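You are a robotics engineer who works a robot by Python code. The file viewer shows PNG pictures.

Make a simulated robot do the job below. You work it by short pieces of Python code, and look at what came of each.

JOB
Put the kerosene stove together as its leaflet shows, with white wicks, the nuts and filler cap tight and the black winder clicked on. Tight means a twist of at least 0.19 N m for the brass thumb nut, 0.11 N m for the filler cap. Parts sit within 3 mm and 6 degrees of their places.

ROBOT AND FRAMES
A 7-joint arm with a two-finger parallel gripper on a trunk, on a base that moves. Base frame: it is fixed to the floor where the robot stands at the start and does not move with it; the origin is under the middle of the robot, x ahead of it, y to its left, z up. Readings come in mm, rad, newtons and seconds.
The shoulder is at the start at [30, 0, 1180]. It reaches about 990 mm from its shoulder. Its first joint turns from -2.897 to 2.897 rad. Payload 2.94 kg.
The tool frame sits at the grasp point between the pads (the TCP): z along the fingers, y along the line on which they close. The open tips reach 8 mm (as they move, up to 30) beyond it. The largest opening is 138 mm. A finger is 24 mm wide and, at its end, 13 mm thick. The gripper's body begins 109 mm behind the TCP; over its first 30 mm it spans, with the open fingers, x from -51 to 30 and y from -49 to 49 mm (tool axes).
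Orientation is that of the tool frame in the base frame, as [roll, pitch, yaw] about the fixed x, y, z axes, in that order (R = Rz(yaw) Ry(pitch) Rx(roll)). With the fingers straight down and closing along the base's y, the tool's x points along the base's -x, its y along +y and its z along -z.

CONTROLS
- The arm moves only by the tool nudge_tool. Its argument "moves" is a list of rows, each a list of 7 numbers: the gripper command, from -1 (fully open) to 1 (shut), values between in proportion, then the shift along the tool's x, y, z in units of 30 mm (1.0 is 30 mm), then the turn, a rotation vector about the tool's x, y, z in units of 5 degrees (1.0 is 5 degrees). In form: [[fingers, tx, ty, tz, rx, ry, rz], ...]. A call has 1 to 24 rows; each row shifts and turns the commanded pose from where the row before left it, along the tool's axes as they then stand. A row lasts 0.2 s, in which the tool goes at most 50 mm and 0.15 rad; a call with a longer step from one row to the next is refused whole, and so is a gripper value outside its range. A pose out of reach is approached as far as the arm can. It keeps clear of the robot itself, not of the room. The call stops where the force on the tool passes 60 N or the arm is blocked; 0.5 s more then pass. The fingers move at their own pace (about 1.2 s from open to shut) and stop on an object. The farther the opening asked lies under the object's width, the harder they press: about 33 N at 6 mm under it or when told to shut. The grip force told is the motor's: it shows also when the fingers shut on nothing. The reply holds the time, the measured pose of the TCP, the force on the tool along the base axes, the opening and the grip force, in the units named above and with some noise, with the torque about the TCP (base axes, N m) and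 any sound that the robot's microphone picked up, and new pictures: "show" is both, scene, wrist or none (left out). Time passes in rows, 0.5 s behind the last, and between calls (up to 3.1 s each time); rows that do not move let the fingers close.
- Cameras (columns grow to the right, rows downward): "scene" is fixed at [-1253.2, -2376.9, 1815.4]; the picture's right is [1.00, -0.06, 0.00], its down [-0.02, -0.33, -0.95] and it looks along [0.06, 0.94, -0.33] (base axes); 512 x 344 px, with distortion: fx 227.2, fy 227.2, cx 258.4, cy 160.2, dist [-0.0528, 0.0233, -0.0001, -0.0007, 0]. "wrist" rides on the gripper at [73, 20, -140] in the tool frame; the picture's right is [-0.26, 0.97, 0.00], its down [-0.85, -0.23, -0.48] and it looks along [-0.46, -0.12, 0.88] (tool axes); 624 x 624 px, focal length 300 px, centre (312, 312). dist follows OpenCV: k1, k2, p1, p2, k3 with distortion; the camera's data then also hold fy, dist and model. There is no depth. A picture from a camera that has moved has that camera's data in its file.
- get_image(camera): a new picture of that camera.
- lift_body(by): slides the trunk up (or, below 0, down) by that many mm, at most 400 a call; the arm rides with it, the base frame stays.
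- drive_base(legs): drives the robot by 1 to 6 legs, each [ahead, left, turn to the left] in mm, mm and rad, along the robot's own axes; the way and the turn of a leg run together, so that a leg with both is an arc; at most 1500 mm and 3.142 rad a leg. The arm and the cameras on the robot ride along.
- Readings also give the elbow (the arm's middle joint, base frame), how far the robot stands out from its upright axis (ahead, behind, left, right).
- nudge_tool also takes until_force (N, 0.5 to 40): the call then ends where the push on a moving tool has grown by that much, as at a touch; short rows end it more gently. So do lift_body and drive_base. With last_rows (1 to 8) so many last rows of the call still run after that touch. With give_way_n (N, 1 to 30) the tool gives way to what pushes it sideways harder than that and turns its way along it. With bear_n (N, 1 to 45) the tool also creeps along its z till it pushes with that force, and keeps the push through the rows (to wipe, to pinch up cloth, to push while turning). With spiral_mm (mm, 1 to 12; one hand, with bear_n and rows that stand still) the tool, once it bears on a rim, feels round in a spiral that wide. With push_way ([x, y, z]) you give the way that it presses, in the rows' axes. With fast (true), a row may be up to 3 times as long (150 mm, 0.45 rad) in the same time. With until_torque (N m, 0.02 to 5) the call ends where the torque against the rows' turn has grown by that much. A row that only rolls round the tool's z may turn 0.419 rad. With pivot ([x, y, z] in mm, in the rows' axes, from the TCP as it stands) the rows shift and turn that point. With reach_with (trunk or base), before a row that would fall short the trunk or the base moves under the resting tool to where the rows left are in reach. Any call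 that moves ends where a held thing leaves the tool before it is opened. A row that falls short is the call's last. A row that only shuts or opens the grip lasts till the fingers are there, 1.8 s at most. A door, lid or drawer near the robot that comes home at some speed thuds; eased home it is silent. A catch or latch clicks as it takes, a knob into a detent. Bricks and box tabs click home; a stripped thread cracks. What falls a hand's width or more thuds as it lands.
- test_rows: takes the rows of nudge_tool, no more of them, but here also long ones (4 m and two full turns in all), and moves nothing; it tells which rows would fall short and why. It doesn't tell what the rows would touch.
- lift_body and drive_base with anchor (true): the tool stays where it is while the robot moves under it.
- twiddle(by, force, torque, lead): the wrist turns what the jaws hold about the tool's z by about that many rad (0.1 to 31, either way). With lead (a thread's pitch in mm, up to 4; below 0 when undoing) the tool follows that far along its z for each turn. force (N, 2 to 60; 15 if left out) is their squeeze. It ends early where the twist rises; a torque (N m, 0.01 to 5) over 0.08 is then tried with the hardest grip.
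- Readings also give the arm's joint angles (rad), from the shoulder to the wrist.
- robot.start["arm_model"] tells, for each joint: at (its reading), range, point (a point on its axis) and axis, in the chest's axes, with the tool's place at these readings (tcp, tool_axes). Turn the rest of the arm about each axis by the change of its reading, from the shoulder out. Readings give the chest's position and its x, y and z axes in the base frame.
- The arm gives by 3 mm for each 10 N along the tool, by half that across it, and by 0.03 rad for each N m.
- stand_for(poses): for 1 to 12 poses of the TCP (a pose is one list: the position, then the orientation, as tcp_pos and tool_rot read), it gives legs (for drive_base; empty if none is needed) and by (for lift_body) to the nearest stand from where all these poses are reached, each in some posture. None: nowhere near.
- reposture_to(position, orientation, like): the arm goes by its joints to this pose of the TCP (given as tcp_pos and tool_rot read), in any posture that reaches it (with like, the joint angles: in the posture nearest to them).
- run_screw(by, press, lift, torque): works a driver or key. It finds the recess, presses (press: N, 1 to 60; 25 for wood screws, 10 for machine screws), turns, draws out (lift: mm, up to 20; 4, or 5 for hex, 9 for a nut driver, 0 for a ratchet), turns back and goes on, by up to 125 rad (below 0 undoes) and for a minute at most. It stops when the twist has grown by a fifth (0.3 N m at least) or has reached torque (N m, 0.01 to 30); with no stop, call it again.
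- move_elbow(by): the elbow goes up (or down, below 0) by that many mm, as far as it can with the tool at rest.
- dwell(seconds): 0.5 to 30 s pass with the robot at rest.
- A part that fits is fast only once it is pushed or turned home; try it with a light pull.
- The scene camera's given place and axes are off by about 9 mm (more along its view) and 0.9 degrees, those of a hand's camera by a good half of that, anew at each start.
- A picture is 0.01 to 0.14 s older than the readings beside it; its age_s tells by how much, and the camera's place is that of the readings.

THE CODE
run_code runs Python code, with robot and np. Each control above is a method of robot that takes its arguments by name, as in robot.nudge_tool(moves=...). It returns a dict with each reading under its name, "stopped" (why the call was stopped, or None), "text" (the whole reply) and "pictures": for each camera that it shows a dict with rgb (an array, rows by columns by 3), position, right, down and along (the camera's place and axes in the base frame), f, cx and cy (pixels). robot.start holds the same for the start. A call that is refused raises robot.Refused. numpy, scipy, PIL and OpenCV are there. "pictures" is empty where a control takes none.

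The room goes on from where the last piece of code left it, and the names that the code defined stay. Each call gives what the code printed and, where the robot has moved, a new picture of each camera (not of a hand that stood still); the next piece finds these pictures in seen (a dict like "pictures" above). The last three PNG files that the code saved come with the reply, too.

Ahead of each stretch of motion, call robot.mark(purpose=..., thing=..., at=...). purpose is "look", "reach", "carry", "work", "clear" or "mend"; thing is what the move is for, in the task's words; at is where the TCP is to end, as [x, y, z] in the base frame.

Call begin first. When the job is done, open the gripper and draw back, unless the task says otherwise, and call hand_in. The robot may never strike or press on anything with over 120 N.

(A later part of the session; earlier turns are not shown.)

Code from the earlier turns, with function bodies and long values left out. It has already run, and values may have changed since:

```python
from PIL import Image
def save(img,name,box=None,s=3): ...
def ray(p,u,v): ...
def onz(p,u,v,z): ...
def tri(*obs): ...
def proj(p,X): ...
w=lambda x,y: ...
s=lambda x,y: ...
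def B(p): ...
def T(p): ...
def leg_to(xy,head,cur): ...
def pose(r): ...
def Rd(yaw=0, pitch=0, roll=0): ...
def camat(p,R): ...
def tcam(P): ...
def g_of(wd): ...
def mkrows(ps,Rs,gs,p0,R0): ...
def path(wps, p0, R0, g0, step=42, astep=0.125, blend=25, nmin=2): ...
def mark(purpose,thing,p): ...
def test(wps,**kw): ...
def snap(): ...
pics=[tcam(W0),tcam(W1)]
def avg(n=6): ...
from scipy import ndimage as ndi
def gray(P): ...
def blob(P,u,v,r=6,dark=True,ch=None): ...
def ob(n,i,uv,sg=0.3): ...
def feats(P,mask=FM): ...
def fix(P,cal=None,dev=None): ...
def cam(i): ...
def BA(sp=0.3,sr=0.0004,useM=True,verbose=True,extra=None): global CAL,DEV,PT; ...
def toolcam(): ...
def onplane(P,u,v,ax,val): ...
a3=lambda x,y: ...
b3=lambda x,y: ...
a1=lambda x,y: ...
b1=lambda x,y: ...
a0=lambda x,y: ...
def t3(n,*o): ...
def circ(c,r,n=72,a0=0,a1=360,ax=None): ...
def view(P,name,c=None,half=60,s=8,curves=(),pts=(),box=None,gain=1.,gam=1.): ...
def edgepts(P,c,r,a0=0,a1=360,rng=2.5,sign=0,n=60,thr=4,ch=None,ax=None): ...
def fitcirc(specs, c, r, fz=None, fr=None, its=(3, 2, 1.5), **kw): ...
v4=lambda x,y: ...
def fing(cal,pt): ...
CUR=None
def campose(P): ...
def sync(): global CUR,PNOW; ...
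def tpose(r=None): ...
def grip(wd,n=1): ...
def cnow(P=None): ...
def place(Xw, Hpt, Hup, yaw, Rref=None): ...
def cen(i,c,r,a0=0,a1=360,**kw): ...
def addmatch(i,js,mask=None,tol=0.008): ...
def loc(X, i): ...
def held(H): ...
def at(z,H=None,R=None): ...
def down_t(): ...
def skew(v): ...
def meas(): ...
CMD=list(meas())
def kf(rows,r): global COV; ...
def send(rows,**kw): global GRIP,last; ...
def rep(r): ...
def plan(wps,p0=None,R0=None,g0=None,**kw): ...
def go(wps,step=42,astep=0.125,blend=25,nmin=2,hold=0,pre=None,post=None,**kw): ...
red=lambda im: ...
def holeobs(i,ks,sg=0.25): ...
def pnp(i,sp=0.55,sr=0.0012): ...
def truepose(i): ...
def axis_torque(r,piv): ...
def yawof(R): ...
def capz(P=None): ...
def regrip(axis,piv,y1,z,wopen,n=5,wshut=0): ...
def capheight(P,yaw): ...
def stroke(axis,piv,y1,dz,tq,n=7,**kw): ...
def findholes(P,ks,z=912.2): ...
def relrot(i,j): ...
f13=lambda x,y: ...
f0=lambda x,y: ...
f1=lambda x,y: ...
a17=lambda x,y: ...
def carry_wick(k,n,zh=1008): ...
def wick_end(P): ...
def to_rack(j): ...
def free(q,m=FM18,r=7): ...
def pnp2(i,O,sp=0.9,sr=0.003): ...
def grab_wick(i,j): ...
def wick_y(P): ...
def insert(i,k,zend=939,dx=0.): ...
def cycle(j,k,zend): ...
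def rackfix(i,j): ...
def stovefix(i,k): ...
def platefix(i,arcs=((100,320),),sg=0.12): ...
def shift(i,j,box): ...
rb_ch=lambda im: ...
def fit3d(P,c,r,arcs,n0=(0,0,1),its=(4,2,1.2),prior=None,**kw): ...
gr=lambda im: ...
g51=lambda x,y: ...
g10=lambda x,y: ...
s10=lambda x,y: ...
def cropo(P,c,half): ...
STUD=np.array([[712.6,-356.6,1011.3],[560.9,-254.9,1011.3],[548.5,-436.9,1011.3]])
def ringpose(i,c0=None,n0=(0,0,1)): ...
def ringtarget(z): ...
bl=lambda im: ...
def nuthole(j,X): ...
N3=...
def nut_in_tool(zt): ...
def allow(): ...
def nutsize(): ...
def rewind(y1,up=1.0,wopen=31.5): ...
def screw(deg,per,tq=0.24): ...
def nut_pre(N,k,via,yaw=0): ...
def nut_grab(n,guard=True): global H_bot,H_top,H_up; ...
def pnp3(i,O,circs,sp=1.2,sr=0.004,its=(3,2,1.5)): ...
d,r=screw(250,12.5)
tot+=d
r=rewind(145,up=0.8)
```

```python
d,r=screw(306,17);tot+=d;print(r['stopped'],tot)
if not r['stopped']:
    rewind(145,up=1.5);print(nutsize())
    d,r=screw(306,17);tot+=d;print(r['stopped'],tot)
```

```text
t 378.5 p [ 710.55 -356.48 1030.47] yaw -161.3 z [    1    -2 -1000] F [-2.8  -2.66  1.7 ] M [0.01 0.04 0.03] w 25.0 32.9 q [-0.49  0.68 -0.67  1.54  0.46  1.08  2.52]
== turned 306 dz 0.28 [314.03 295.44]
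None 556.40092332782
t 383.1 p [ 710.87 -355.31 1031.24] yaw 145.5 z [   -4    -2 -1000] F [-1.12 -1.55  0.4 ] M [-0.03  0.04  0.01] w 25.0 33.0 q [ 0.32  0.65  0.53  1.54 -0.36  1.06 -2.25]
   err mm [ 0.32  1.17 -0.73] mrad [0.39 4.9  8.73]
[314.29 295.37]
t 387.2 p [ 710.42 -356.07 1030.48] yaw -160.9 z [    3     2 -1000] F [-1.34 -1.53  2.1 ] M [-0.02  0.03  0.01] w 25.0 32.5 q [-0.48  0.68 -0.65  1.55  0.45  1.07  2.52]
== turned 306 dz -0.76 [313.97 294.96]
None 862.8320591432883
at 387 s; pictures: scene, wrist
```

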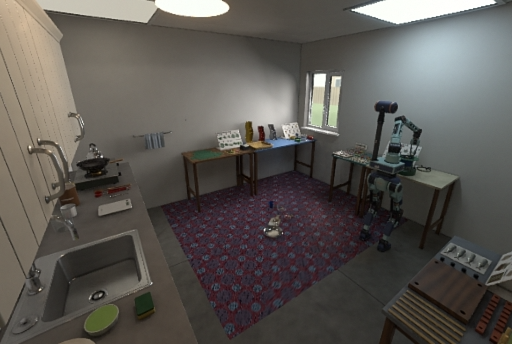

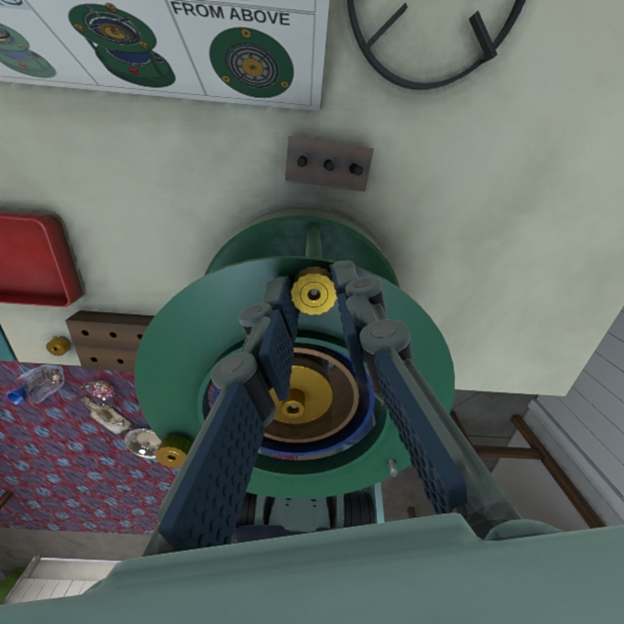

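```python
P=avg(4);print(len(pics)-1)
rewind(145,up=0.6);print(nutsize())
d,r=screw(306,15.3);tot+=d;print(r['stopped'],tot)
if not r['stopped']:
    rewind(150,up=0.6);print(nutsize())
    d,r=screw(312,13);tot+=d;print(r['stopped'],tot)
```

```text
80
t 391.7 p [ 710.85 -355.35 1029.19] yaw 145.4 z [   -3     1 -1000] F [ 0.11 -0.41  0.1 ] M [-0.02  0.05 -0.03] w 24.9 32.6 q [ 0.34  0.65  0.54  1.54 -0.37  1.05 -2.24]
   err mm [ 0.43  0.73 -1.89] mrad [-0.71  5.21  7.46]
[314.22 296.37]
t 396.2 p [ 710.75 -355.56 1029.08] yaw -160.9 z [   -2     0 -1000] F [-1.67 -3.31  2.6 ] M [-0.14 -0.06  0.03] w 24.9 32.7 q [-0.47  0.68 -0.64  1.54  0.44  1.07  2.52]
== turned 306 dz -0.12 [313.87 295.82]
None 1169.2074438995082
t 400.7 p [ 711.69 -355.59 1028.29] yaw 150.5 z [   -1     0 -1000] F [-0.65 -1.13 -0.4 ] M [-0.06 -0.01  0.04] w 24.9 33.2 q [ 0.36  0.66  0.57  1.54 -0.39  1.05 -2.32]
   err mm [ 0.94 -0.04 -1.39] mrad [ 0.32 -0.99  8.54]
[314.39 297.67]
t 406.0 p [ 712.66 -354.79 1026.71] yaw -144.4 z [    2    -2 -1000] F [-0.02 -1.03  1.4 ] M [ 0.03  0.04 -0.16] w 24.9 32.7 q [-0.43  0.66 -0.57  1.54  0.39  1.05  2.27]
   >> stopped in row 24: the torque grew by the amount asked; the commanded pose is now the measured one
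== turned 295 dz -1.58 [314.89 299.54]
stopped in row 24: the torque grew by the amount asked; the commanded pose is now the measured one 1464.0815780683774
at 406 s; pictures: scene, wrist
```

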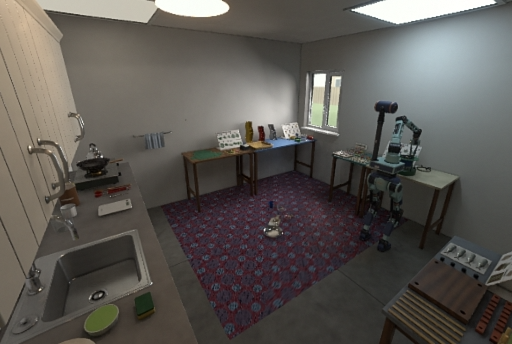

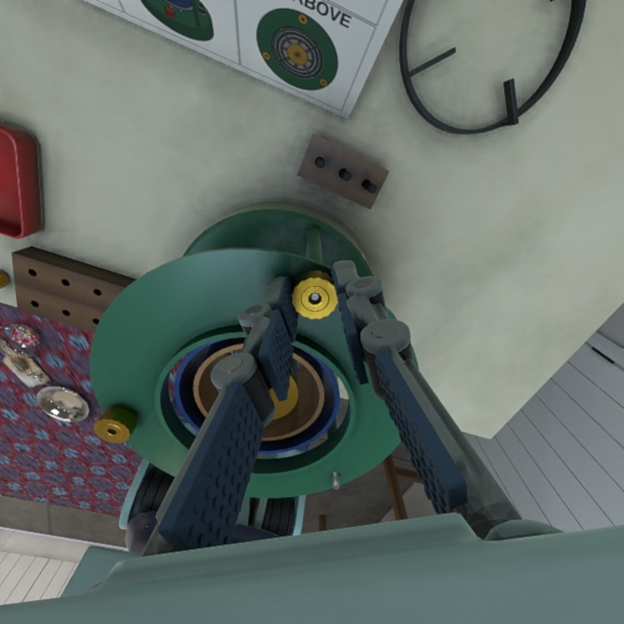

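```python
r=send([[1,0,0,0,0,0,0.1]]*8,until_torque=0.45)
print(r['stopped']);
P=avg(4);i=len(pics)-1;print(i)
print([l for l in r['text'].split('\n') if 'torque' in l or 'sound' in l or 'hear' in l])
```

```text
t 407.8 p [ 711.94 -355.65 1026.73] yaw -147.7 z [    0     2 -1000] F [-0.88  1.08  0.  ] M [0.   0.02 0.15] w 24.9 33.4 q [-0.43  0.67 -0.58  1.54  0.4   1.05  2.32]
   err mm [-0.72 -0.86  0.02] mrad [ 4.03  1.8  11.42]
None
81
['torque: [-0.01, 0.02, 0.15]']
at 408 s; pictures: scene, wrist
```

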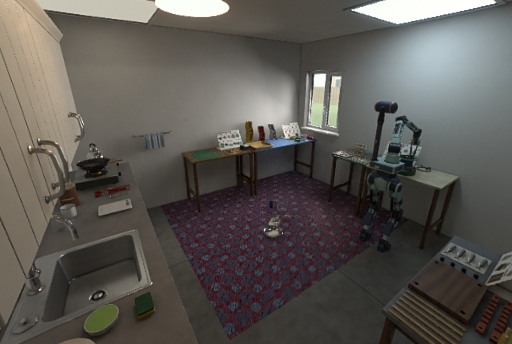

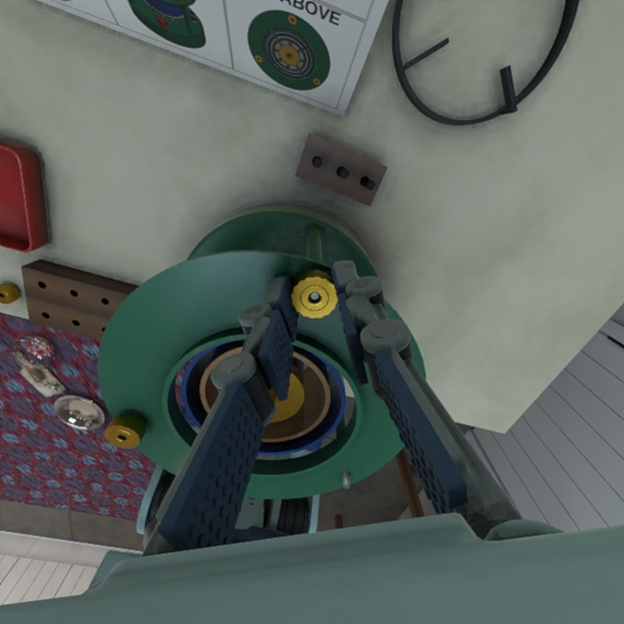

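```python
r=send([[1,0,0,0,0,0,0.1]]*6,until_torque=0.16)
print(r['stopped']);
P=avg(4);i=len(pics)-1;print(i)
print([l for l in r['text'].split('\n') if 'torque' in l or 'sound' in l or 'hear' in l])
```

```text
t 409.1 p [ 711.35 -355.74 1027.  ] yaw -150.6 z [    1     1 -1000] F [-0.69  0.4  -0.3 ] M [0.  0.  0.1] w 25.1 32.5 q [-0.44  0.67 -0.59  1.54  0.41  1.06  2.37]
   err mm [-0.94 -0.51  0.28] mrad [1.24 0.05 7.66]
None
82
['torque: [0.0, 0.0, 0.1]']
at 409 s; pictures: scene, wrist
```

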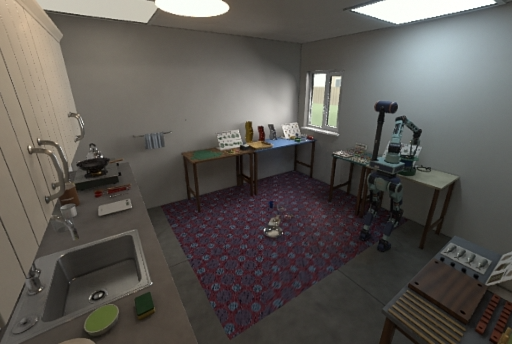

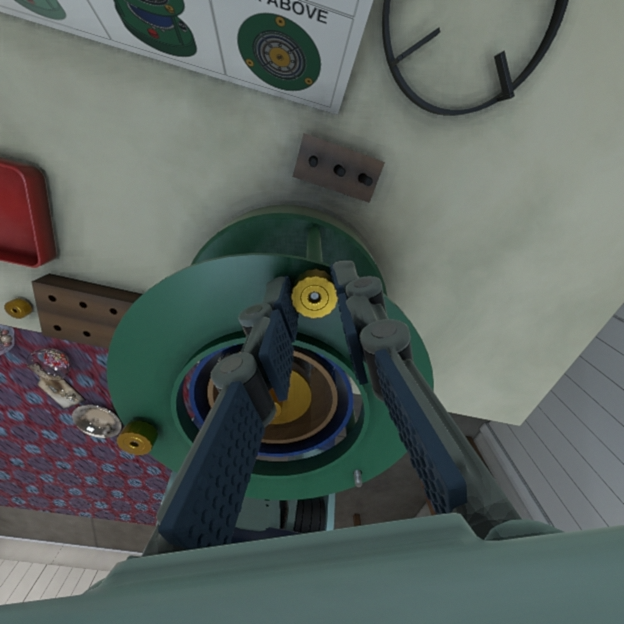

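```python
ims=[view(pics[i],None,box=(284,264,346,326),s=12,gam=0.8) for i in (81,82)]
Image.fromarray(np.hstack(ims)).save('a.png')
def ribphase(i,plot=False):
    P=cam(i);pp,RR=truepose(i)
    X=pp+RR@[0,0,12]
    uv=blob(P,*proj(P,X),9,ch=rb_ch(P['rgb'].astype(float)))[0]
    n=onz(P,*uv,1013.2)
    c,r=fitcirc([(P,0,360)],n,12.4,fz=1013.2,sign=-1,ch=rb_ch,its=(3,2))
    a=np.radians(np.arange(0,360,2));im=rb_ch(P['rgb'].astype(float))
    v=0
    for rr in (11.8,12.2,12.6,13.0):
        q=proj(P,c+np.c_[rr*np.cos(a),rr*np.sin(a),0*a])-.5;v=v+ndi.map_coordinates(im,[q[:,1],q[:,0]],order=3)
    F=np.fft.rfft(v-v.mean());k=np.argmax(abs(F[10:30]))+10
    print(i,'k',k,'amp',abs(F[k]).round(),'phase deg',(-np.degrees(np.angle(F[k]))/k)%(360/k),'yaw',yawof(RR),np.round(abs(F[10:24])))
for i in (81,82): ribphase(i)
```

```text
circle [ 709.62 -355.84 1013.2 ] r 12.91 n [60] med px 0.20
81 k 16 amp 2403.0 phase deg 10.458056279574029 yaw -147.78500384925783 [1028.  258.  425.  220.  439.  686. 2403.  124.  376.   44.  210.   73.  124.  200.]
circle [ 708.46 -355.87 1013.2 ] r 12.95 n [60] med px 0.22
82 k 16 amp 2188.0 phase deg 10.38296936904101 yaw -150.63395840709762 [1011.  331.   83.  272.  186.  549. 2188.  141.   81.  150.  247.  142.   17.  132.]
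at 409 s; pictures: a.png
```

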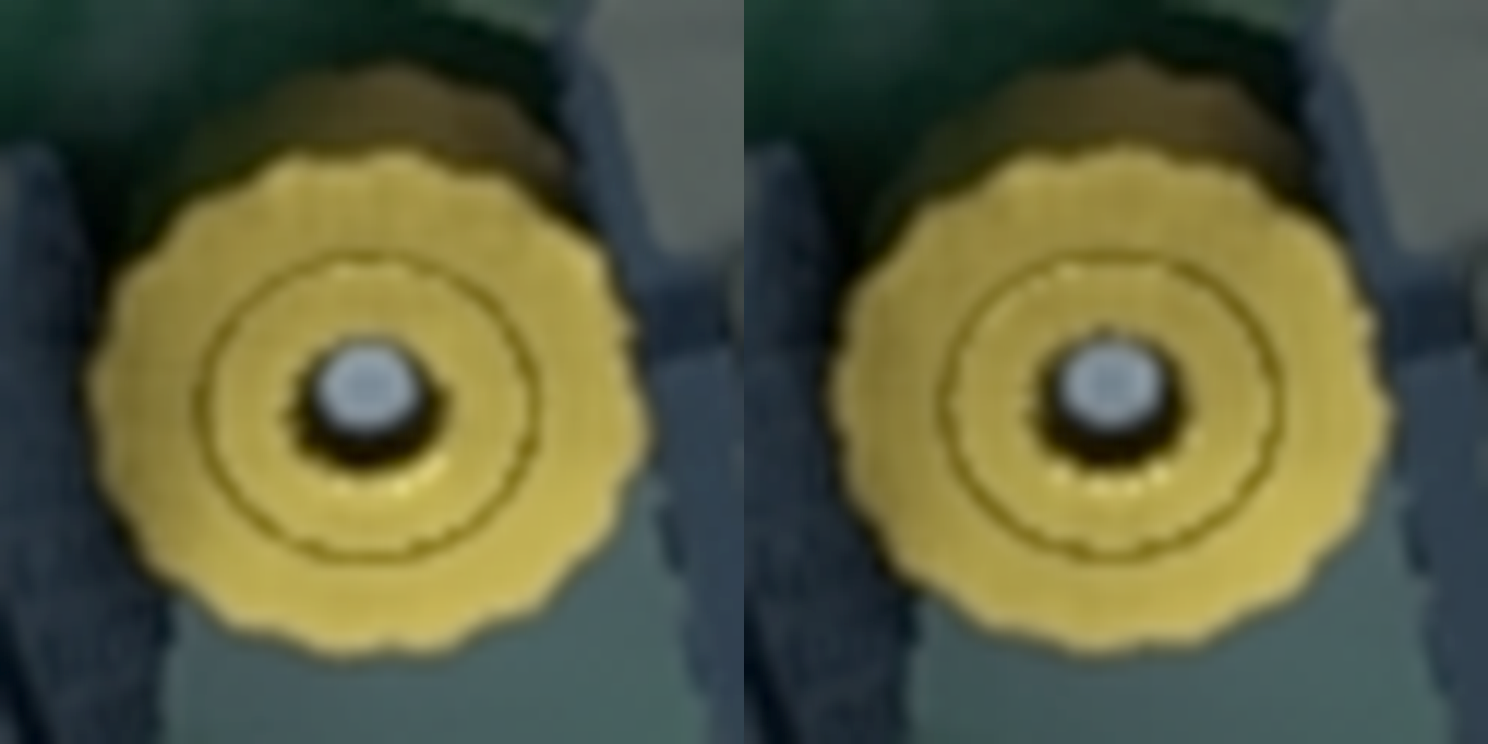

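```python
r=send([[1,0,0,0,0,0,0.4]]*9,until_torque=0.2)
print(r['stopped']);
P=avg(4);i=len(pics)-1;print(i);ribphase(i)
print([l for l in r['text'].split('\n') if 'torque' in l or 'sound' in l or 'hear' in l])
```

```text
t 411.7 p [ 712.54 -355.69 1026.43] yaw -160.8 z [    3    -4 -1000] F [0.33 0.97 1.  ] M [-0.02 -0.06 -0.1 ] w 25.1 32.7 q [-0.47  0.68 -0.63  1.55  0.44  1.06  2.53]
   >> stopped in row 6: the torque grew by the amount asked; the commanded pose is now the measured one
stopped in row 6: the torque grew by the amount asked; the commanded pose is now the measured one
83
circle [ 710.76 -355.77 1013.2 ] r 12.82 n [60] med px 0.16
83 k 16 amp 2566.0 phase deg 4.874917867825866 yaw -160.81343713274833 [ 670.  476.  263.  358.  224.  244. 2566.  543.  489.  178.  133.  104.   22.  159.]
['torque: [0.01, -0.06, -0.1]', 'stopped in row 6: the torque grew by the amount asked; the commanded pose is now the measured one']
at 412 s; pictures: scene, wrist
```

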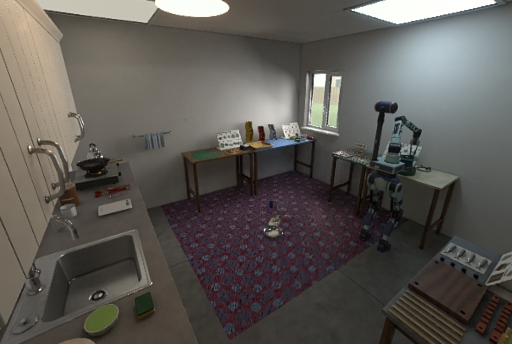

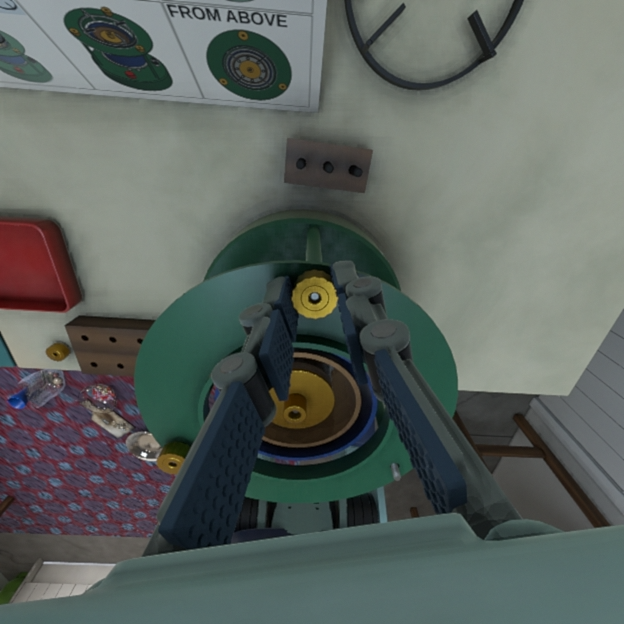

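```python
for j in (80,83):
    P=fix(pics[j]);print(j,campose(pics[j])[0])
    fitcirc([(P,0,360)],[*STUD[1][:2],1013.2],12.3,fz=1013.2,sign=-1,ch=rb_ch,its=(4,2,1.5))
    u=blob(P,*proj(P,STUD[2]),5,dark=False,ch=P['rgb'][...,0].astype(float))[0];print('stud R',u,onz(P,*u,1011.3))
    fitcirc([(P,0,360)],[*N3[:2],820.1],12.3,fz=820.1,sign=-1,ch=rb_ch,its=(4,2,1.5))
P=fix(pics[83])
for uv in [(65.5,324),(79,373)]: print([onz(P,*uv,z).round() for z in (825,835,845)])
view(P,'a.png',box=(0,280,200,480),s=5,gam=0.7,curves=[circ([*N3[:2],820],30)])
view(P,'b.png',STUD[2],20,20,gam=0.7,pts=[STUD[2]])
```

```text
80 [ 709.79 -355.88 1031.06]
circle [ 556.23 -251.19 1013.2 ] r 12.89 n [47] med px 0.19
stud R [392.94 470.55] [ 549.22 -432.55 1011.3 ]
circle [508.08   0.09 820.1 ] r 11.88 n [53] med px 0.14
83 [ 712.4  -355.55 1026.35]
circle [ 558.15 -253.71 1013.2 ] r 12.68 n [53] med px 0.26
stud R [396.08 474.54] [ 553.37 -433.82 1011.3 ]
circle [505.89  -3.59 820.1 ] r 11.47 n [53] med px 0.21
[array([561., -39., 825.]), array([568., -48., 835.]), array([574., -58., 845.])]
[array([478., -32., 825.]), array([487., -41., 835.]), array([496., -50., 845.])]
a.png box (0, 280, 200, 480) s 5
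b.png box (378, 458, 418, 498) s 20
at 412 s; pictures: a.png, b.png
```

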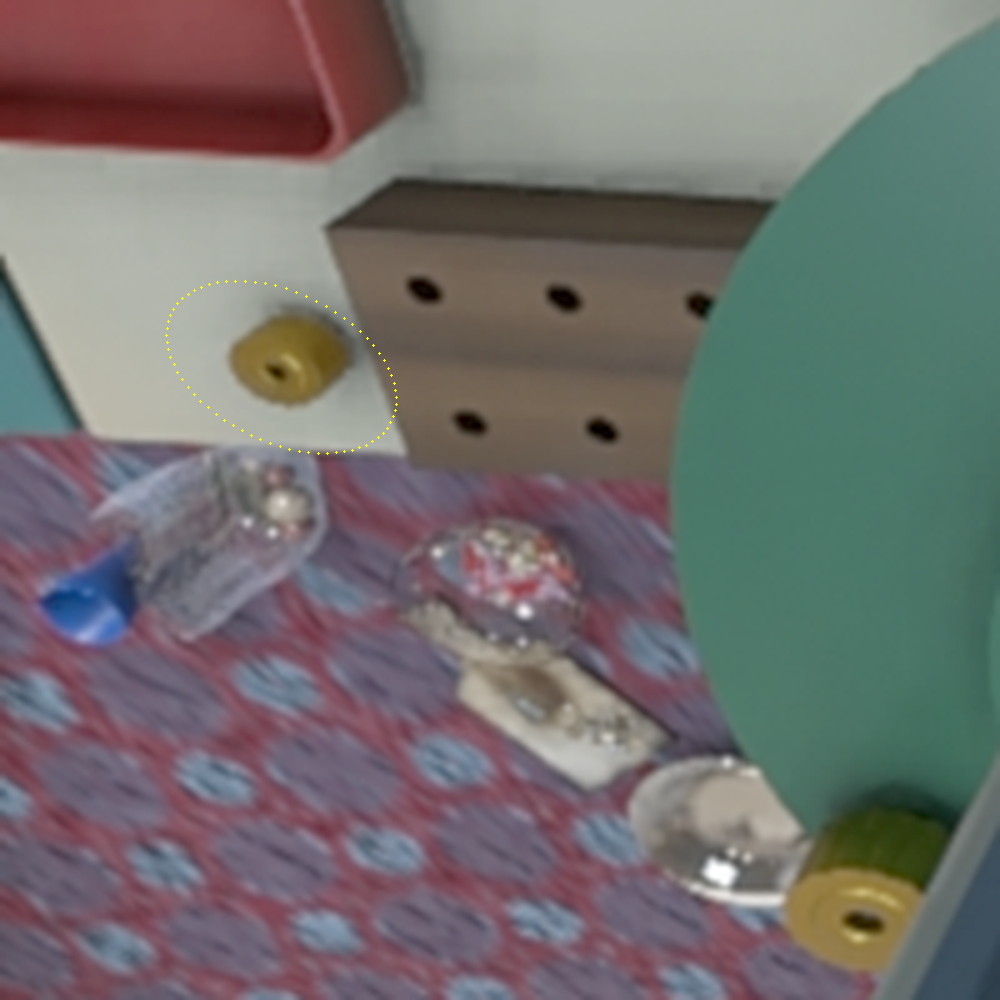

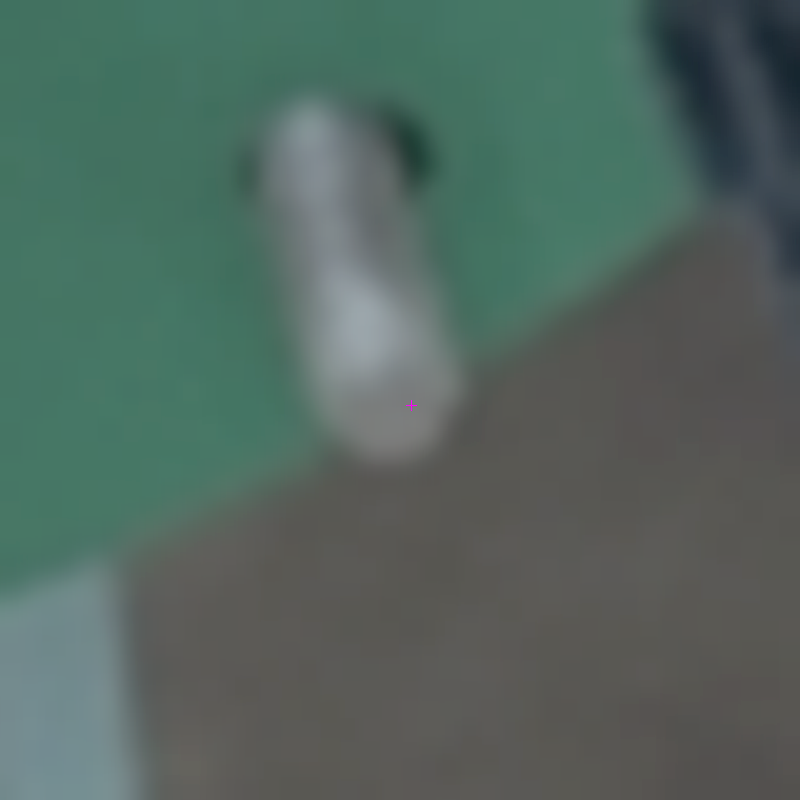

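```python
c=CMD[0].copy();Rn=CMD[1].copy();Q=Rd(-70)
wps=[(c+[0,0,34],Rn,g_of(33)),([600,-165,1060],Rd(-115),g_of(37)),([520,-30,975],Rd(-78),g_of(37)),([N3[0],N3[1],895],Q,g_of(36))]
print(test(wps),len(plan(wps,step=38,blend=20)))
mark('clear','brass thumb nut 2',c+[0,0,34]);grip(32)
mark('reach','brass thumb nut 3',[N3[0],N3[1],835])
go(wps,step=38,blend=20)
P=avg(4);i=len(pics)-1;n=onz(fix(P),*nuthole(i,N3),820.1);print(i,n,'bias',CUR[0]-CMD[0])
view(fix(P),'a.png',N3,40,8,gam=0.8,curves=[circ(n,12.6)])
```

```text
every row is in reach
None 16
t 412.2 p [ 712.44 -355.61 1026.47] yaw -160.7 z [    4    -4 -1000] F [0.19 0.12 0.4 ] M [ 0.03 -0.01  0.  ] w 31.5 0.1 q [-0.47  0.68 -0.63  1.55  0.43  1.06  2.52]
   >> mean force: [0.36, 0.0, 0.17]
   err mm [-0.11  0.08  0.04] mrad [ 0.17 -0.54  1.98]
t 415.9 p [504.6   -7.48 895.57] yaw -70.0 z [   -2     2 -1000] F [-0.03 -0.45 -0.7 ] M [ 0.03 -0.02  0.02] w 36.9 0.0 q [-0.96  0.72 -0.17  1.79  0.19  0.65  1.9 ]
   err mm [-1.84 -1.43  0.57] mrad [ 2.18  2.49 -0.25]
84 [507.07  -5.9  820.1 ] bias [-0.61 -0.94  0.67]
a.png box (277, 217, 357, 297) s 8
at 416 s; pictures: scene, wrist, a.png
```

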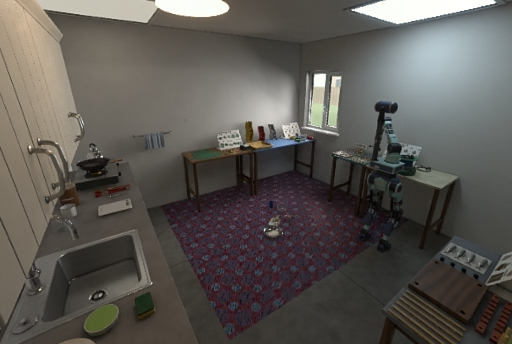

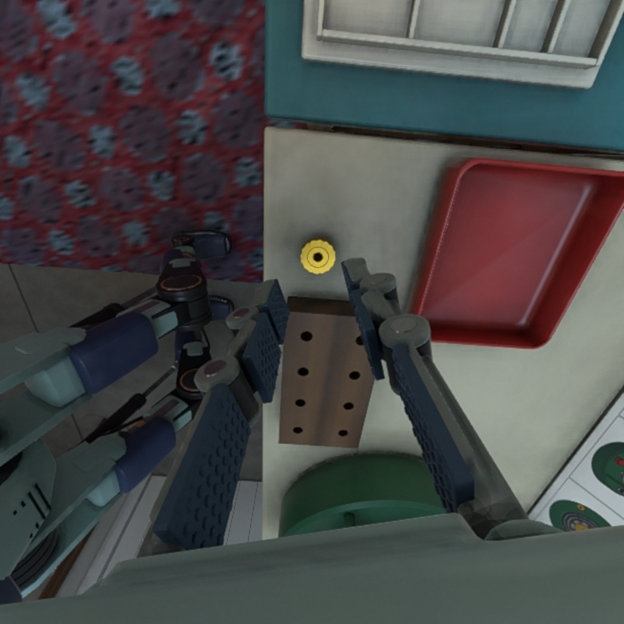

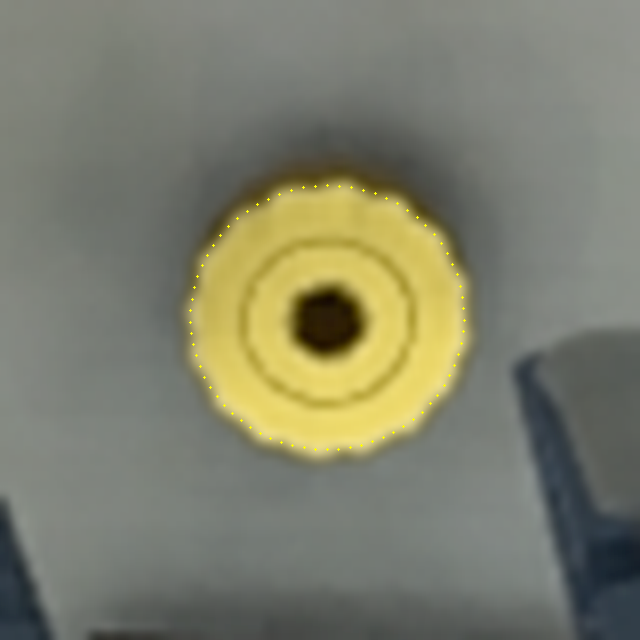

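```python
print(onz(fix(P),290,311,838),onz(fix(P),352,315,838))
print(nut_grab(n,guard=False))
```

```text
[489.34 -42.96 838.  ] [535.66 -42.56 838.  ]
t 417.4 p [506.75  -3.77 834.64] yaw -70.1 z [   -4     1 -1000] F [-0.4   0.11  0.2 ] M [-0.    0.04  0.01] w 34.8 0.0 q [-0.94  0.86 -0.14  1.76  0.21  0.55  1.88]
   err mm [-0.93  1.19  0.34] mrad [ 0.83  4.35 -2.63]
t 418.2 p [506.75  -3.69 834.74] yaw -70.0 z [    4    -3 -1000] F [-0.01  1.39 -0.1 ] M [-0.01 -0.    0.01] w 25.3 33.5 q [-0.95  0.86 -0.15  1.76  0.21  0.54  1.89]
   >> mean force: [0.45, 0.04, 0.01]
   err mm [-0.61  0.87  0.17] mrad [-3.5  -4.95 -0.8 ]
85 H_top [-0.74 -0.2  13.88] [506.56  -5.29 833.98] [507.26  -4.36 834.55]
a.png box (274, 256, 354, 336) s 8
True
at 418 s; pictures: scene, wrist, a.png
```

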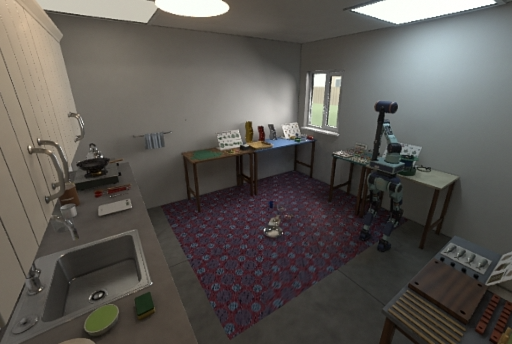

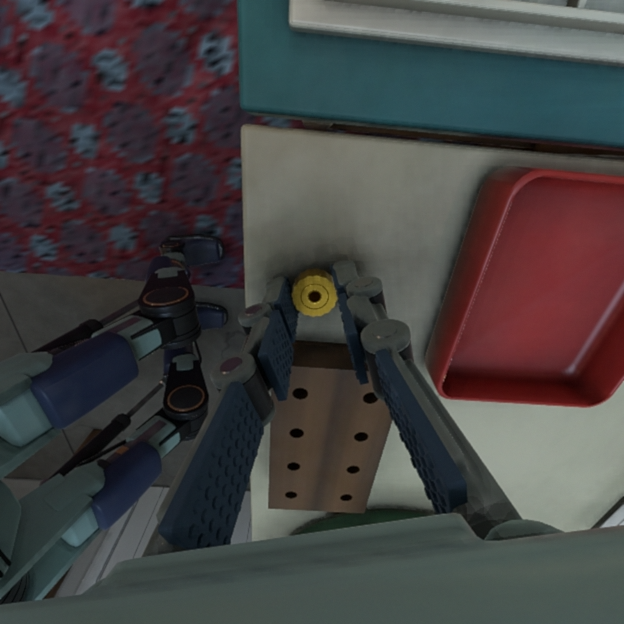

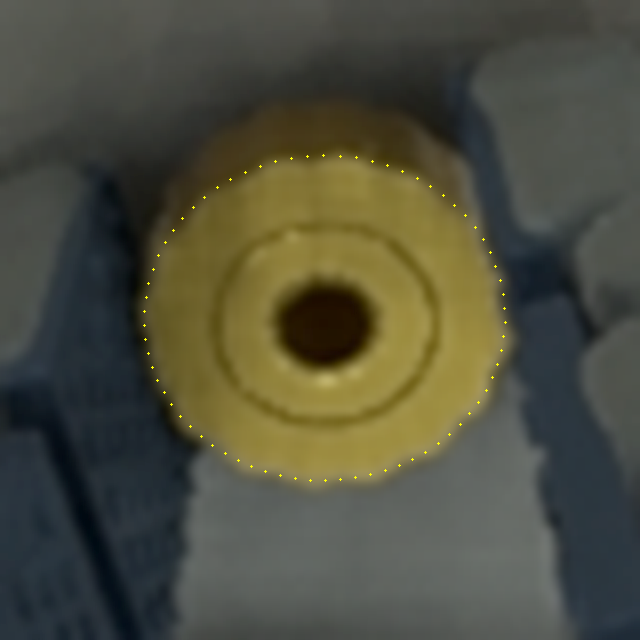

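```python
H_top=np.array([-0.9,-0.25,14.2]);H_up=np.array([0,0,-1.]);H_bot=H_top-13.7*H_up
tg=STUD[2].copy()
pH,RH=place([tg[0],tg[1],1048],H_bot,H_up,108)
wps=[([507,-6,885],Rd(-66),1),([515,-100,1035],Rd(-12),1),([530,-235,1080],Rd(38),1),(pH,RH,1)]
print(pH);print(test(wps),len(plan(wps,step=36,blend=35,astep=0.142)))
mark('carry','brass thumb nut 3',pH-[0,0,44])
go(wps,step=36,blend=35,astep=0.142)
P=avg(5);i=len(pics)-1;print(i,CUR[0],CMD[0])
view(fix(P),'b.png',tg,40,12,gam=0.8,pts=[tg,held(H_top),held(H_bot)])
```

```text
[ 548.54 -437.83 1075.9 ]
every row is in reach
None 24
t 423.4 p [ 550.05 -437.9  1076.55] yaw 108.2 z [    1    -2 -1000] F [-0.14 -0.04  0.3 ] M [-0.01  0.    0.02] w 25.3 33.1 q [ 0.11  0.14 -0.06  2.07  0.01  0.93 -2.07]
   err mm [ 1.51 -0.07  0.65] mrad [-2.14 -0.61  3.15]
86 [ 550.08 -437.71 1076.2 ] [ 549.17 -437.78 1076.17]
b.png box (276, 225, 356, 305) s 12
at 423 s; pictures: scene, wrist, b.png
```

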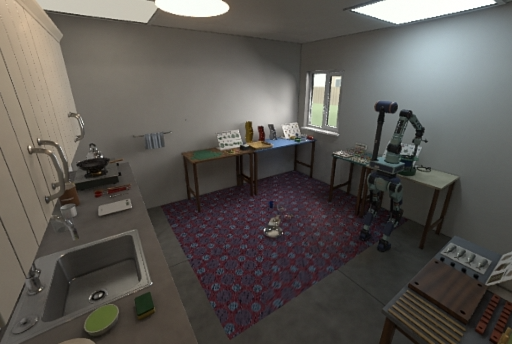

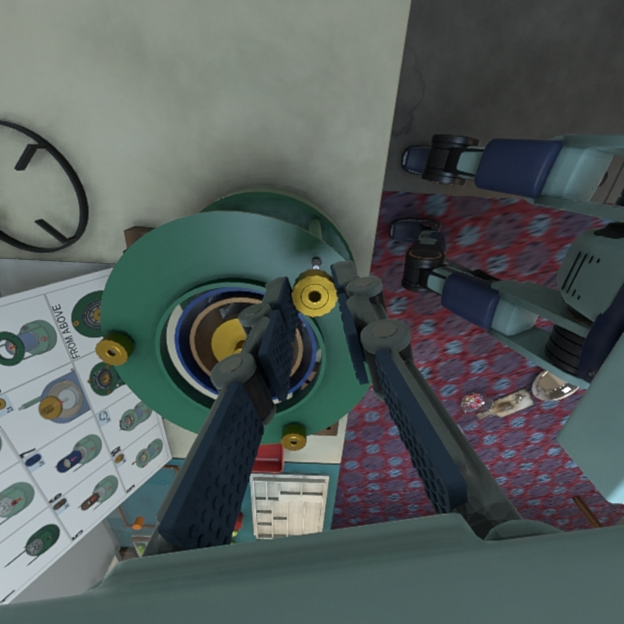

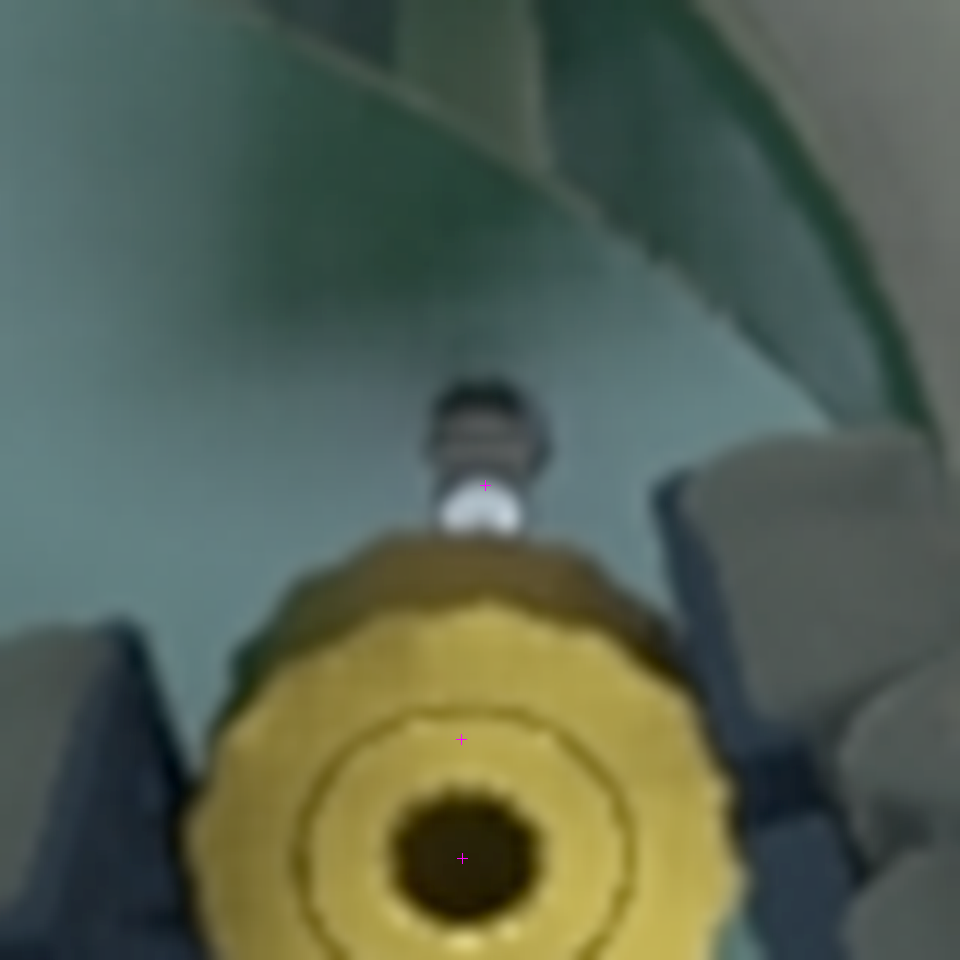

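```python
P=fix(pics[86]);O=[(STUD[2],np.array([316.1,268.0]),0.3)]
for k in (0,1):
    c1,r1=fitcirc([(P,0,360)],[*STUD[k][:2],1013.2],12.6,fz=1013.2,sign=-1,ch=rb_ch,its=(4,2,1.5));O.append((np.array([*STUD[k][:2],1013.2]),proj(P,c1),1.0))
pt,Rt=pnp2(86,O);nb=pt+Rt@H_bot;st=onz(cam(86),316.1,268.0,1011.3)
print(pt,CMD[0],'nut bottom',nb,'stud',st,Rt[:,2])
print('no pnp: nut',held(H_bot),'stud',onz(P,316.1,268.0,1011.3))
```

```text
circle [ 712.93 -353.51 1013.2 ] r 12.66 n [60] med px 0.16
circle [ 561.13 -251.39 1013.2 ] r 12.52 n [58] med px 0.18
pnp 86 [-3.08  0.34 -0.97 -0.13 -1.15 -0.21] res [ 0.1  0.  -0.6 -0.6  0.3 -0.3]
[ 549.98 -439.28 1075.77] [ 549.17 -437.78 1076.17] nut bottom [ 549.95 -438.47 1047.86] stud [ 548.52 -436.9  1011.3 ] [ 0. -0. -1.]
no pnp: nut [ 550.06 -436.81 1048.3 ] stud [ 548.63 -434.98 1011.3 ]
at 423 s; pictures: none, as the robot has not moved
```

```python
c=CMD[0].copy();Q=Rd(108)
d=np.array([-1.43,1.65,-33.5])
go([(c+d,Q,1)],step=12)
mark('work','brass thumb nut 3',c+d-[0,0,11])
r=send([[1,0,0,0,0,0,0]]*3,bear_n=5,spiral_mm=2.5)
print(meas()[0],allow())
P=avg(4);i=len(pics)-1
view(fix(P),'b.png',tg,40,12,gam=0.8,pts=[tg,held(H_top)])
```

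```text
t 424.5 p [ 548.17 -436.1  1041.79] yaw 108.1 z [   -1    -3 -1000] F [ 0.47 -0.39  0.1 ] M [ 0.02 -0.    0.02] w 25.3 32.7 q [ 0.11  0.2  -0.06  2.11  0.01  0.83 -2.06]
   err mm [ 0.43  0.03 -0.88] mrad [-2.99  0.83  2.1 ]
t 434.6 p [ 545.19 -434.25 1032.31] yaw 108.0 z [    0     4 -1000] F [-0.79 -1.97 -0.7 ] M [-0.02  0.06  0.03] w 25.3 32.9 q [ 0.12  0.21 -0.05  2.14  0.02  0.8  -2.07]
   >> mean force: [0.39, -0.31, 3.54]
   >> the tool went since the first touch: [-3.7, -0.5, -0.2]
   >> stopped in row 3: it sank and bears again, or is held from two sides; the commanded pose is now the measured one
[ 545.19 -434.25 1032.31] ["joints allow a turn about the tool's z of: [6.109, -1.047]"]
b.png box (268, 243, 348, 323) s 12
at 435 s; pictures: scene, wrist, b.png
```

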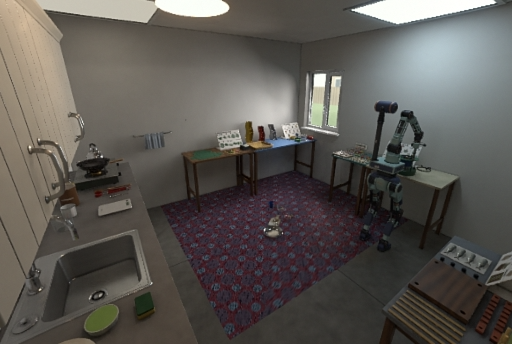

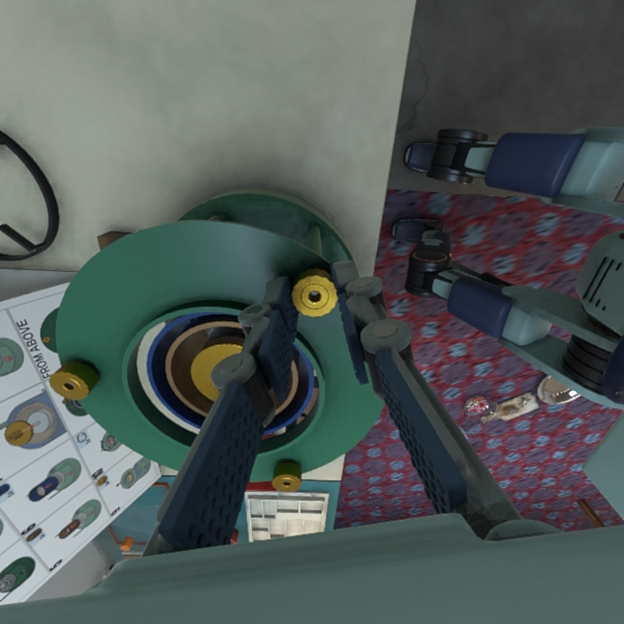

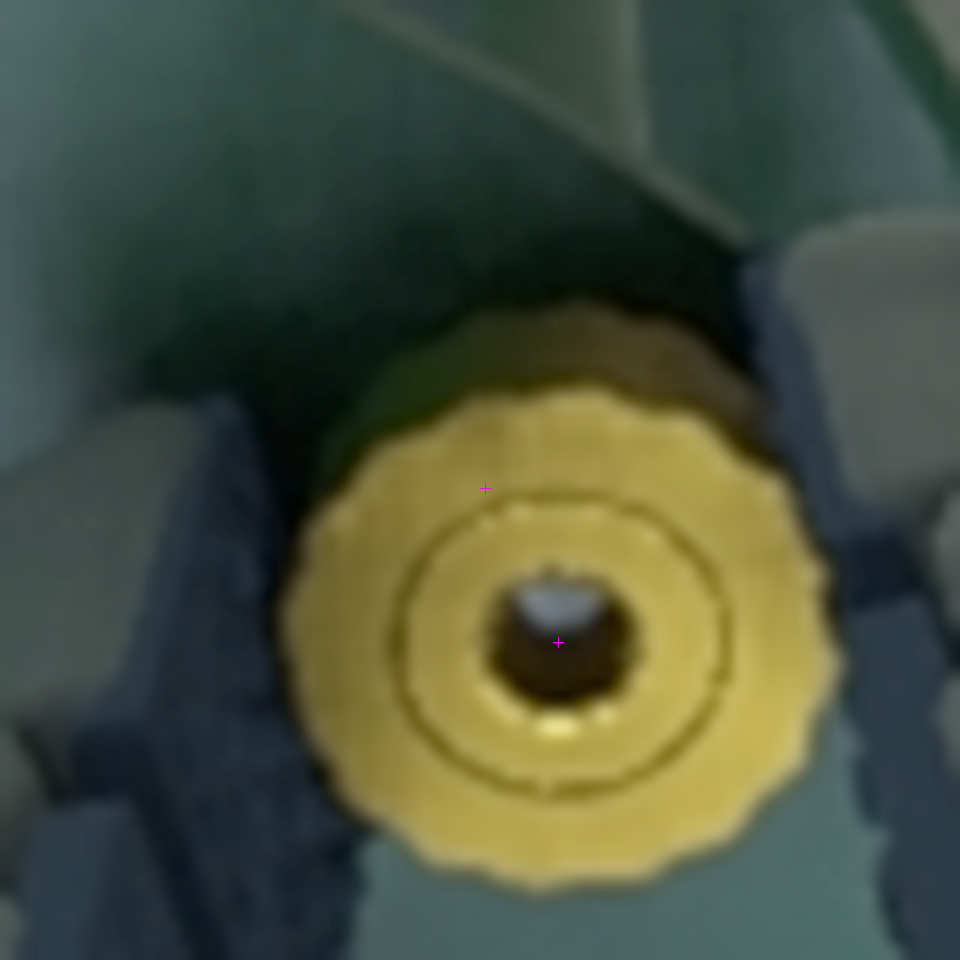

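```python
P=fix(pics[87])
for k in (0,1):
    c1,r1=fitcirc([(P,0,360)],[*STUD[k][:2],1013.2],12.6,fz=1013.2,sign=-1,ch=rb_ch,its=(6,3,1.5))
print(held(H_bot))
print(robot.test_rows(moves=[[1,0,0,0,0,0,270/20/5]]*20)['text'][:200])
tot=0
d,r=screw(270,13.5);tot+=d;print(r['stopped'],tot,allow())
```

```text
circle [ 711.81 -352.59 1013.2 ] r 12.72 n [60] med px 0.16
circle [ 560.33 -246.97 1013.2 ] r 12.90 n [58] med px 0.15
[ 544.8  -432.45 1005.02]
every row is in reach
t 439.1 p [ 544.62 -434.16 1031.74] yaw -162.2 z [    5     5 -1000] F [-3.33  1.22  2.1 ] M [-0.07  0.02  0.01] w 25.3 33.0 q [-0.49  0.27 -0.73  2.14  0.25  0.81  2.43]
== turned 270 dz -0.57 [314.54 296.61]
None 270.2018238248873 ["joints allow a turn about the tool's z of: [1.396, -5.76]"]
at 439 s; pictures: scene, wrist
```

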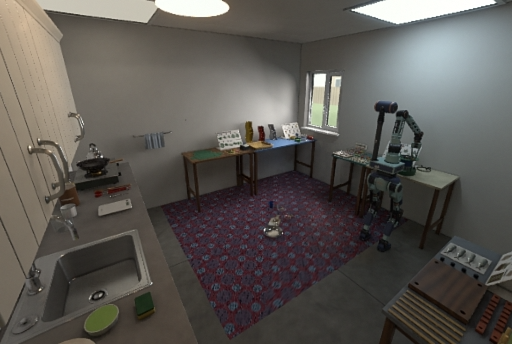

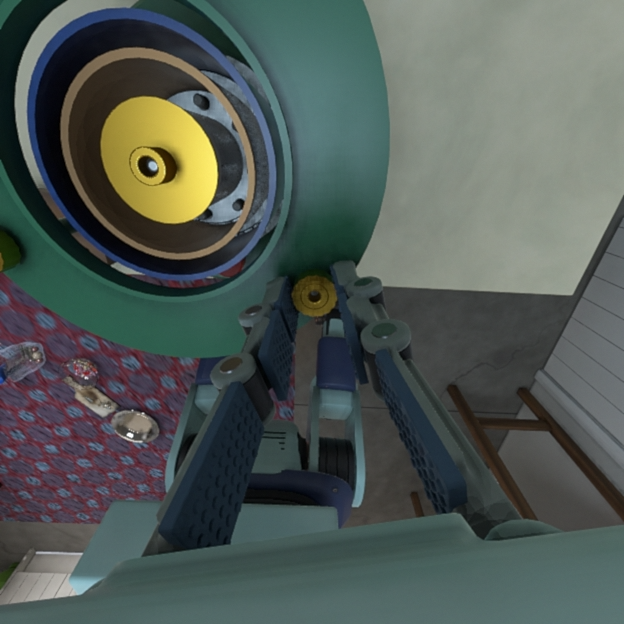

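```python
P=avg(4);print(len(pics)-1)
def rewind(y1,up=1.0,wopen=31.5,sh=(0,0)):
    y0=yawof(meas()[1]);d=(y1-y0)%360-8;n=int(np.ceil(d/22.));g=g_of(wopen);s=meas()[1].T@np.array([sh[0],sh[1],0.])/30
    return send([[g,0,0,0,0,0,0],[g,s[0],s[1],-up/30,0,0,-1.6]]+[[g,0,0,0,0,0,-d/n/5]]*n+[[1,0,0,0,0,0,0]])
rewind(140,up=1.0,sh=(-1.1,0.3));print(nutsize())
d,r=screw(306,17);tot+=d;print(r['stopped'],tot)
if not r['stopped'] and np.hypot(*r['ft_force'][:2])<4:
    rewind(140,up=1.2);print(nutsize())
    d,r=screw(306,17);tot+=d;print(r['stopped'],tot)
```

```text
88
t 443.9 p [ 544.28 -434.77 1031.83] yaw 140.3 z [   -2     3 -1000] F [ 0.84 -0.14  0.5 ] M [0.02 0.01 0.03] w 25.3 32.6 q [ 0.26  0.21  0.11  2.14 -0.03  0.8  -2.59]
   err mm [ 0.77 -0.9  -0.91] mrad [-2.12  6.96  4.75]
[314.44 296.12]
t 447.9 p [ 544.1  -435.06 1030.02] yaw -165.9 z [    3     1 -1000] F [ 0.38 -0.34  3.1 ] M [0.02 0.01 0.04] w 25.3 32.9 q [-0.42  0.25 -0.65  2.14  0.21  0.81  2.53]
== turned 306 dz -1.82 [314.11 295.88]
None 576.3728155552876
t 452.4 p [ 544.63 -434.13 1030.58] yaw 140.0 z [   -3     6 -1000] F [ 0.45 -0.03  0.4 ] M [ 0.03 -0.01  0.04] w 25.3 32.8 q [ 0.31  0.21  0.17  2.14 -0.04  0.8  -2.57]
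   err mm [ 0.53  0.94 -0.64] mrad [4.97 6.32 0.12]
[314.2  295.73]
t 456.6 p [ 544.26 -434.68 1030.15] yaw -166.3 z [    4     5 -1000] F [1.23 0.33 2.8 ] M [-0.02  0.    0.  ] w 25.3 32.7 q [-0.37  0.24 -0.59  2.14  0.19  0.8   2.55]
== turned 306 dz -0.43 [313.9  295.35]
None 882.6304050476372
at 457 s; pictures: scene, wrist
```

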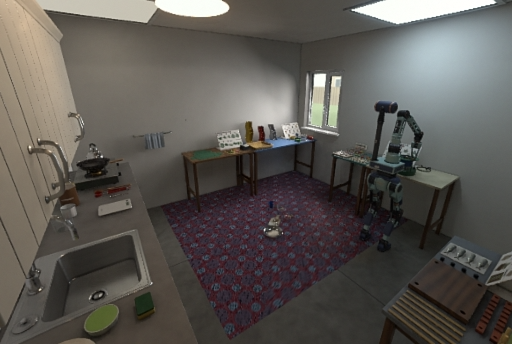

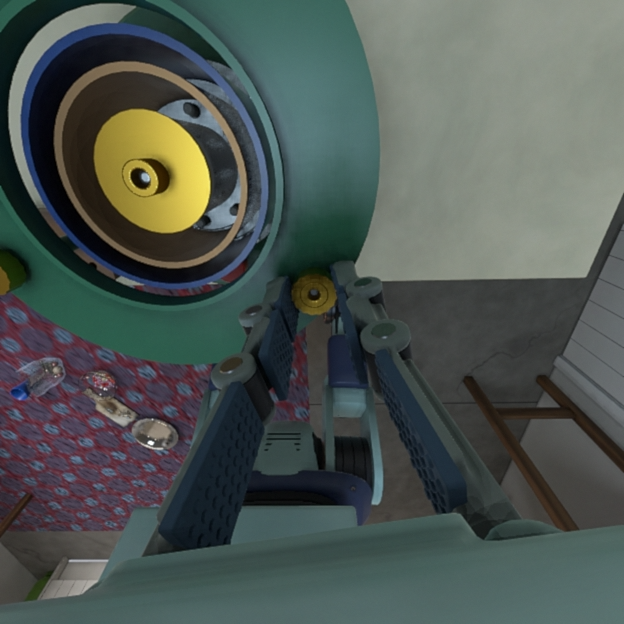

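```python
P=avg(4);print(len(pics)-1)
rewind(140,up=0.6);print(nutsize())
d,r=screw(306,15.3);tot+=d;print(r['stopped'],tot)
if not r['stopped']:
    rewind(143,up=0.6);print(nutsize())
    d,r=screw(300,12.5,tq=0.26);tot+=d;print(r['stopped'],tot)
P=avg(4);i=len(pics)-1;print(i);ribphase(i)
```

```text
89
t 461.2 p [ 545.58 -434.6  1029.9 ] yaw 140.5 z [   -2     4 -1000] F [0.05 0.09 0.  ] M [ 0.03 -0.05  0.03] w 24.4 32.6 q [ 0.35  0.22  0.21  2.14 -0.06  0.8  -2.57]
   err mm [ 1.33  0.08 -0.84] mrad [-0.25  5.89  8.84]
[314.39 296.87]
t 465.7 p [ 544.74 -435.38 1028.86] yaw -165.9 z [    3     3 -1000] F [0.29 1.1  1.8 ] M [0.   0.01 0.  ] w 24.4 32.7 q [-0.34  0.24 -0.56  2.14  0.18  0.8   2.56]
== turned 306 dz -1.05 [314.03 295.81]
None 1189.0610279099974
t 470.1 p [ 544.04 -434.68 1028.24] yaw 143.2 z [   -1     6 -1000] F [-0.13  0.77 -1.1 ] M [0.05 0.03 0.  ] w 25.6 32.5 q [ 0.39  0.22  0.25  2.14 -0.07  0.79 -2.6 ]
   err mm [-0.69  0.7  -1.22] mrad [2.23 3.88 4.17]
[314.1  296.93]
t 475.4 p [ 543.85 -434.96 1027.08] yaw -140.7 z [    4     6 -1000] F [-0.03 -1.25  0.2 ] M [ 0.02 -0.01 -0.29] w 24.3 33.1 q [-0.26  0.23 -0.46  2.15  0.15  0.79  2.14]
   >> stopped in row 24: the torque grew by the amount asked; the commanded pose is now the measured one
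== turned 284 dz -1.16 [314.01 296.18]
stopped in row 24: the torque grew by the amount asked; the commanded pose is now the measured one 1473.0309864165454
90
circle [ 542.79 -434.84 1013.2 ] r 12.71 n [60] med px 0.19
90 k 16 amp 1240.0 phase deg 16.034671425970732 yaw -140.7217309288982 [ 156.  108.  215.   33.  193.  286. 1240.  331.  173.   94.   94.   66.  136.   12.]
at 475 s; pictures: scene, wrist
```

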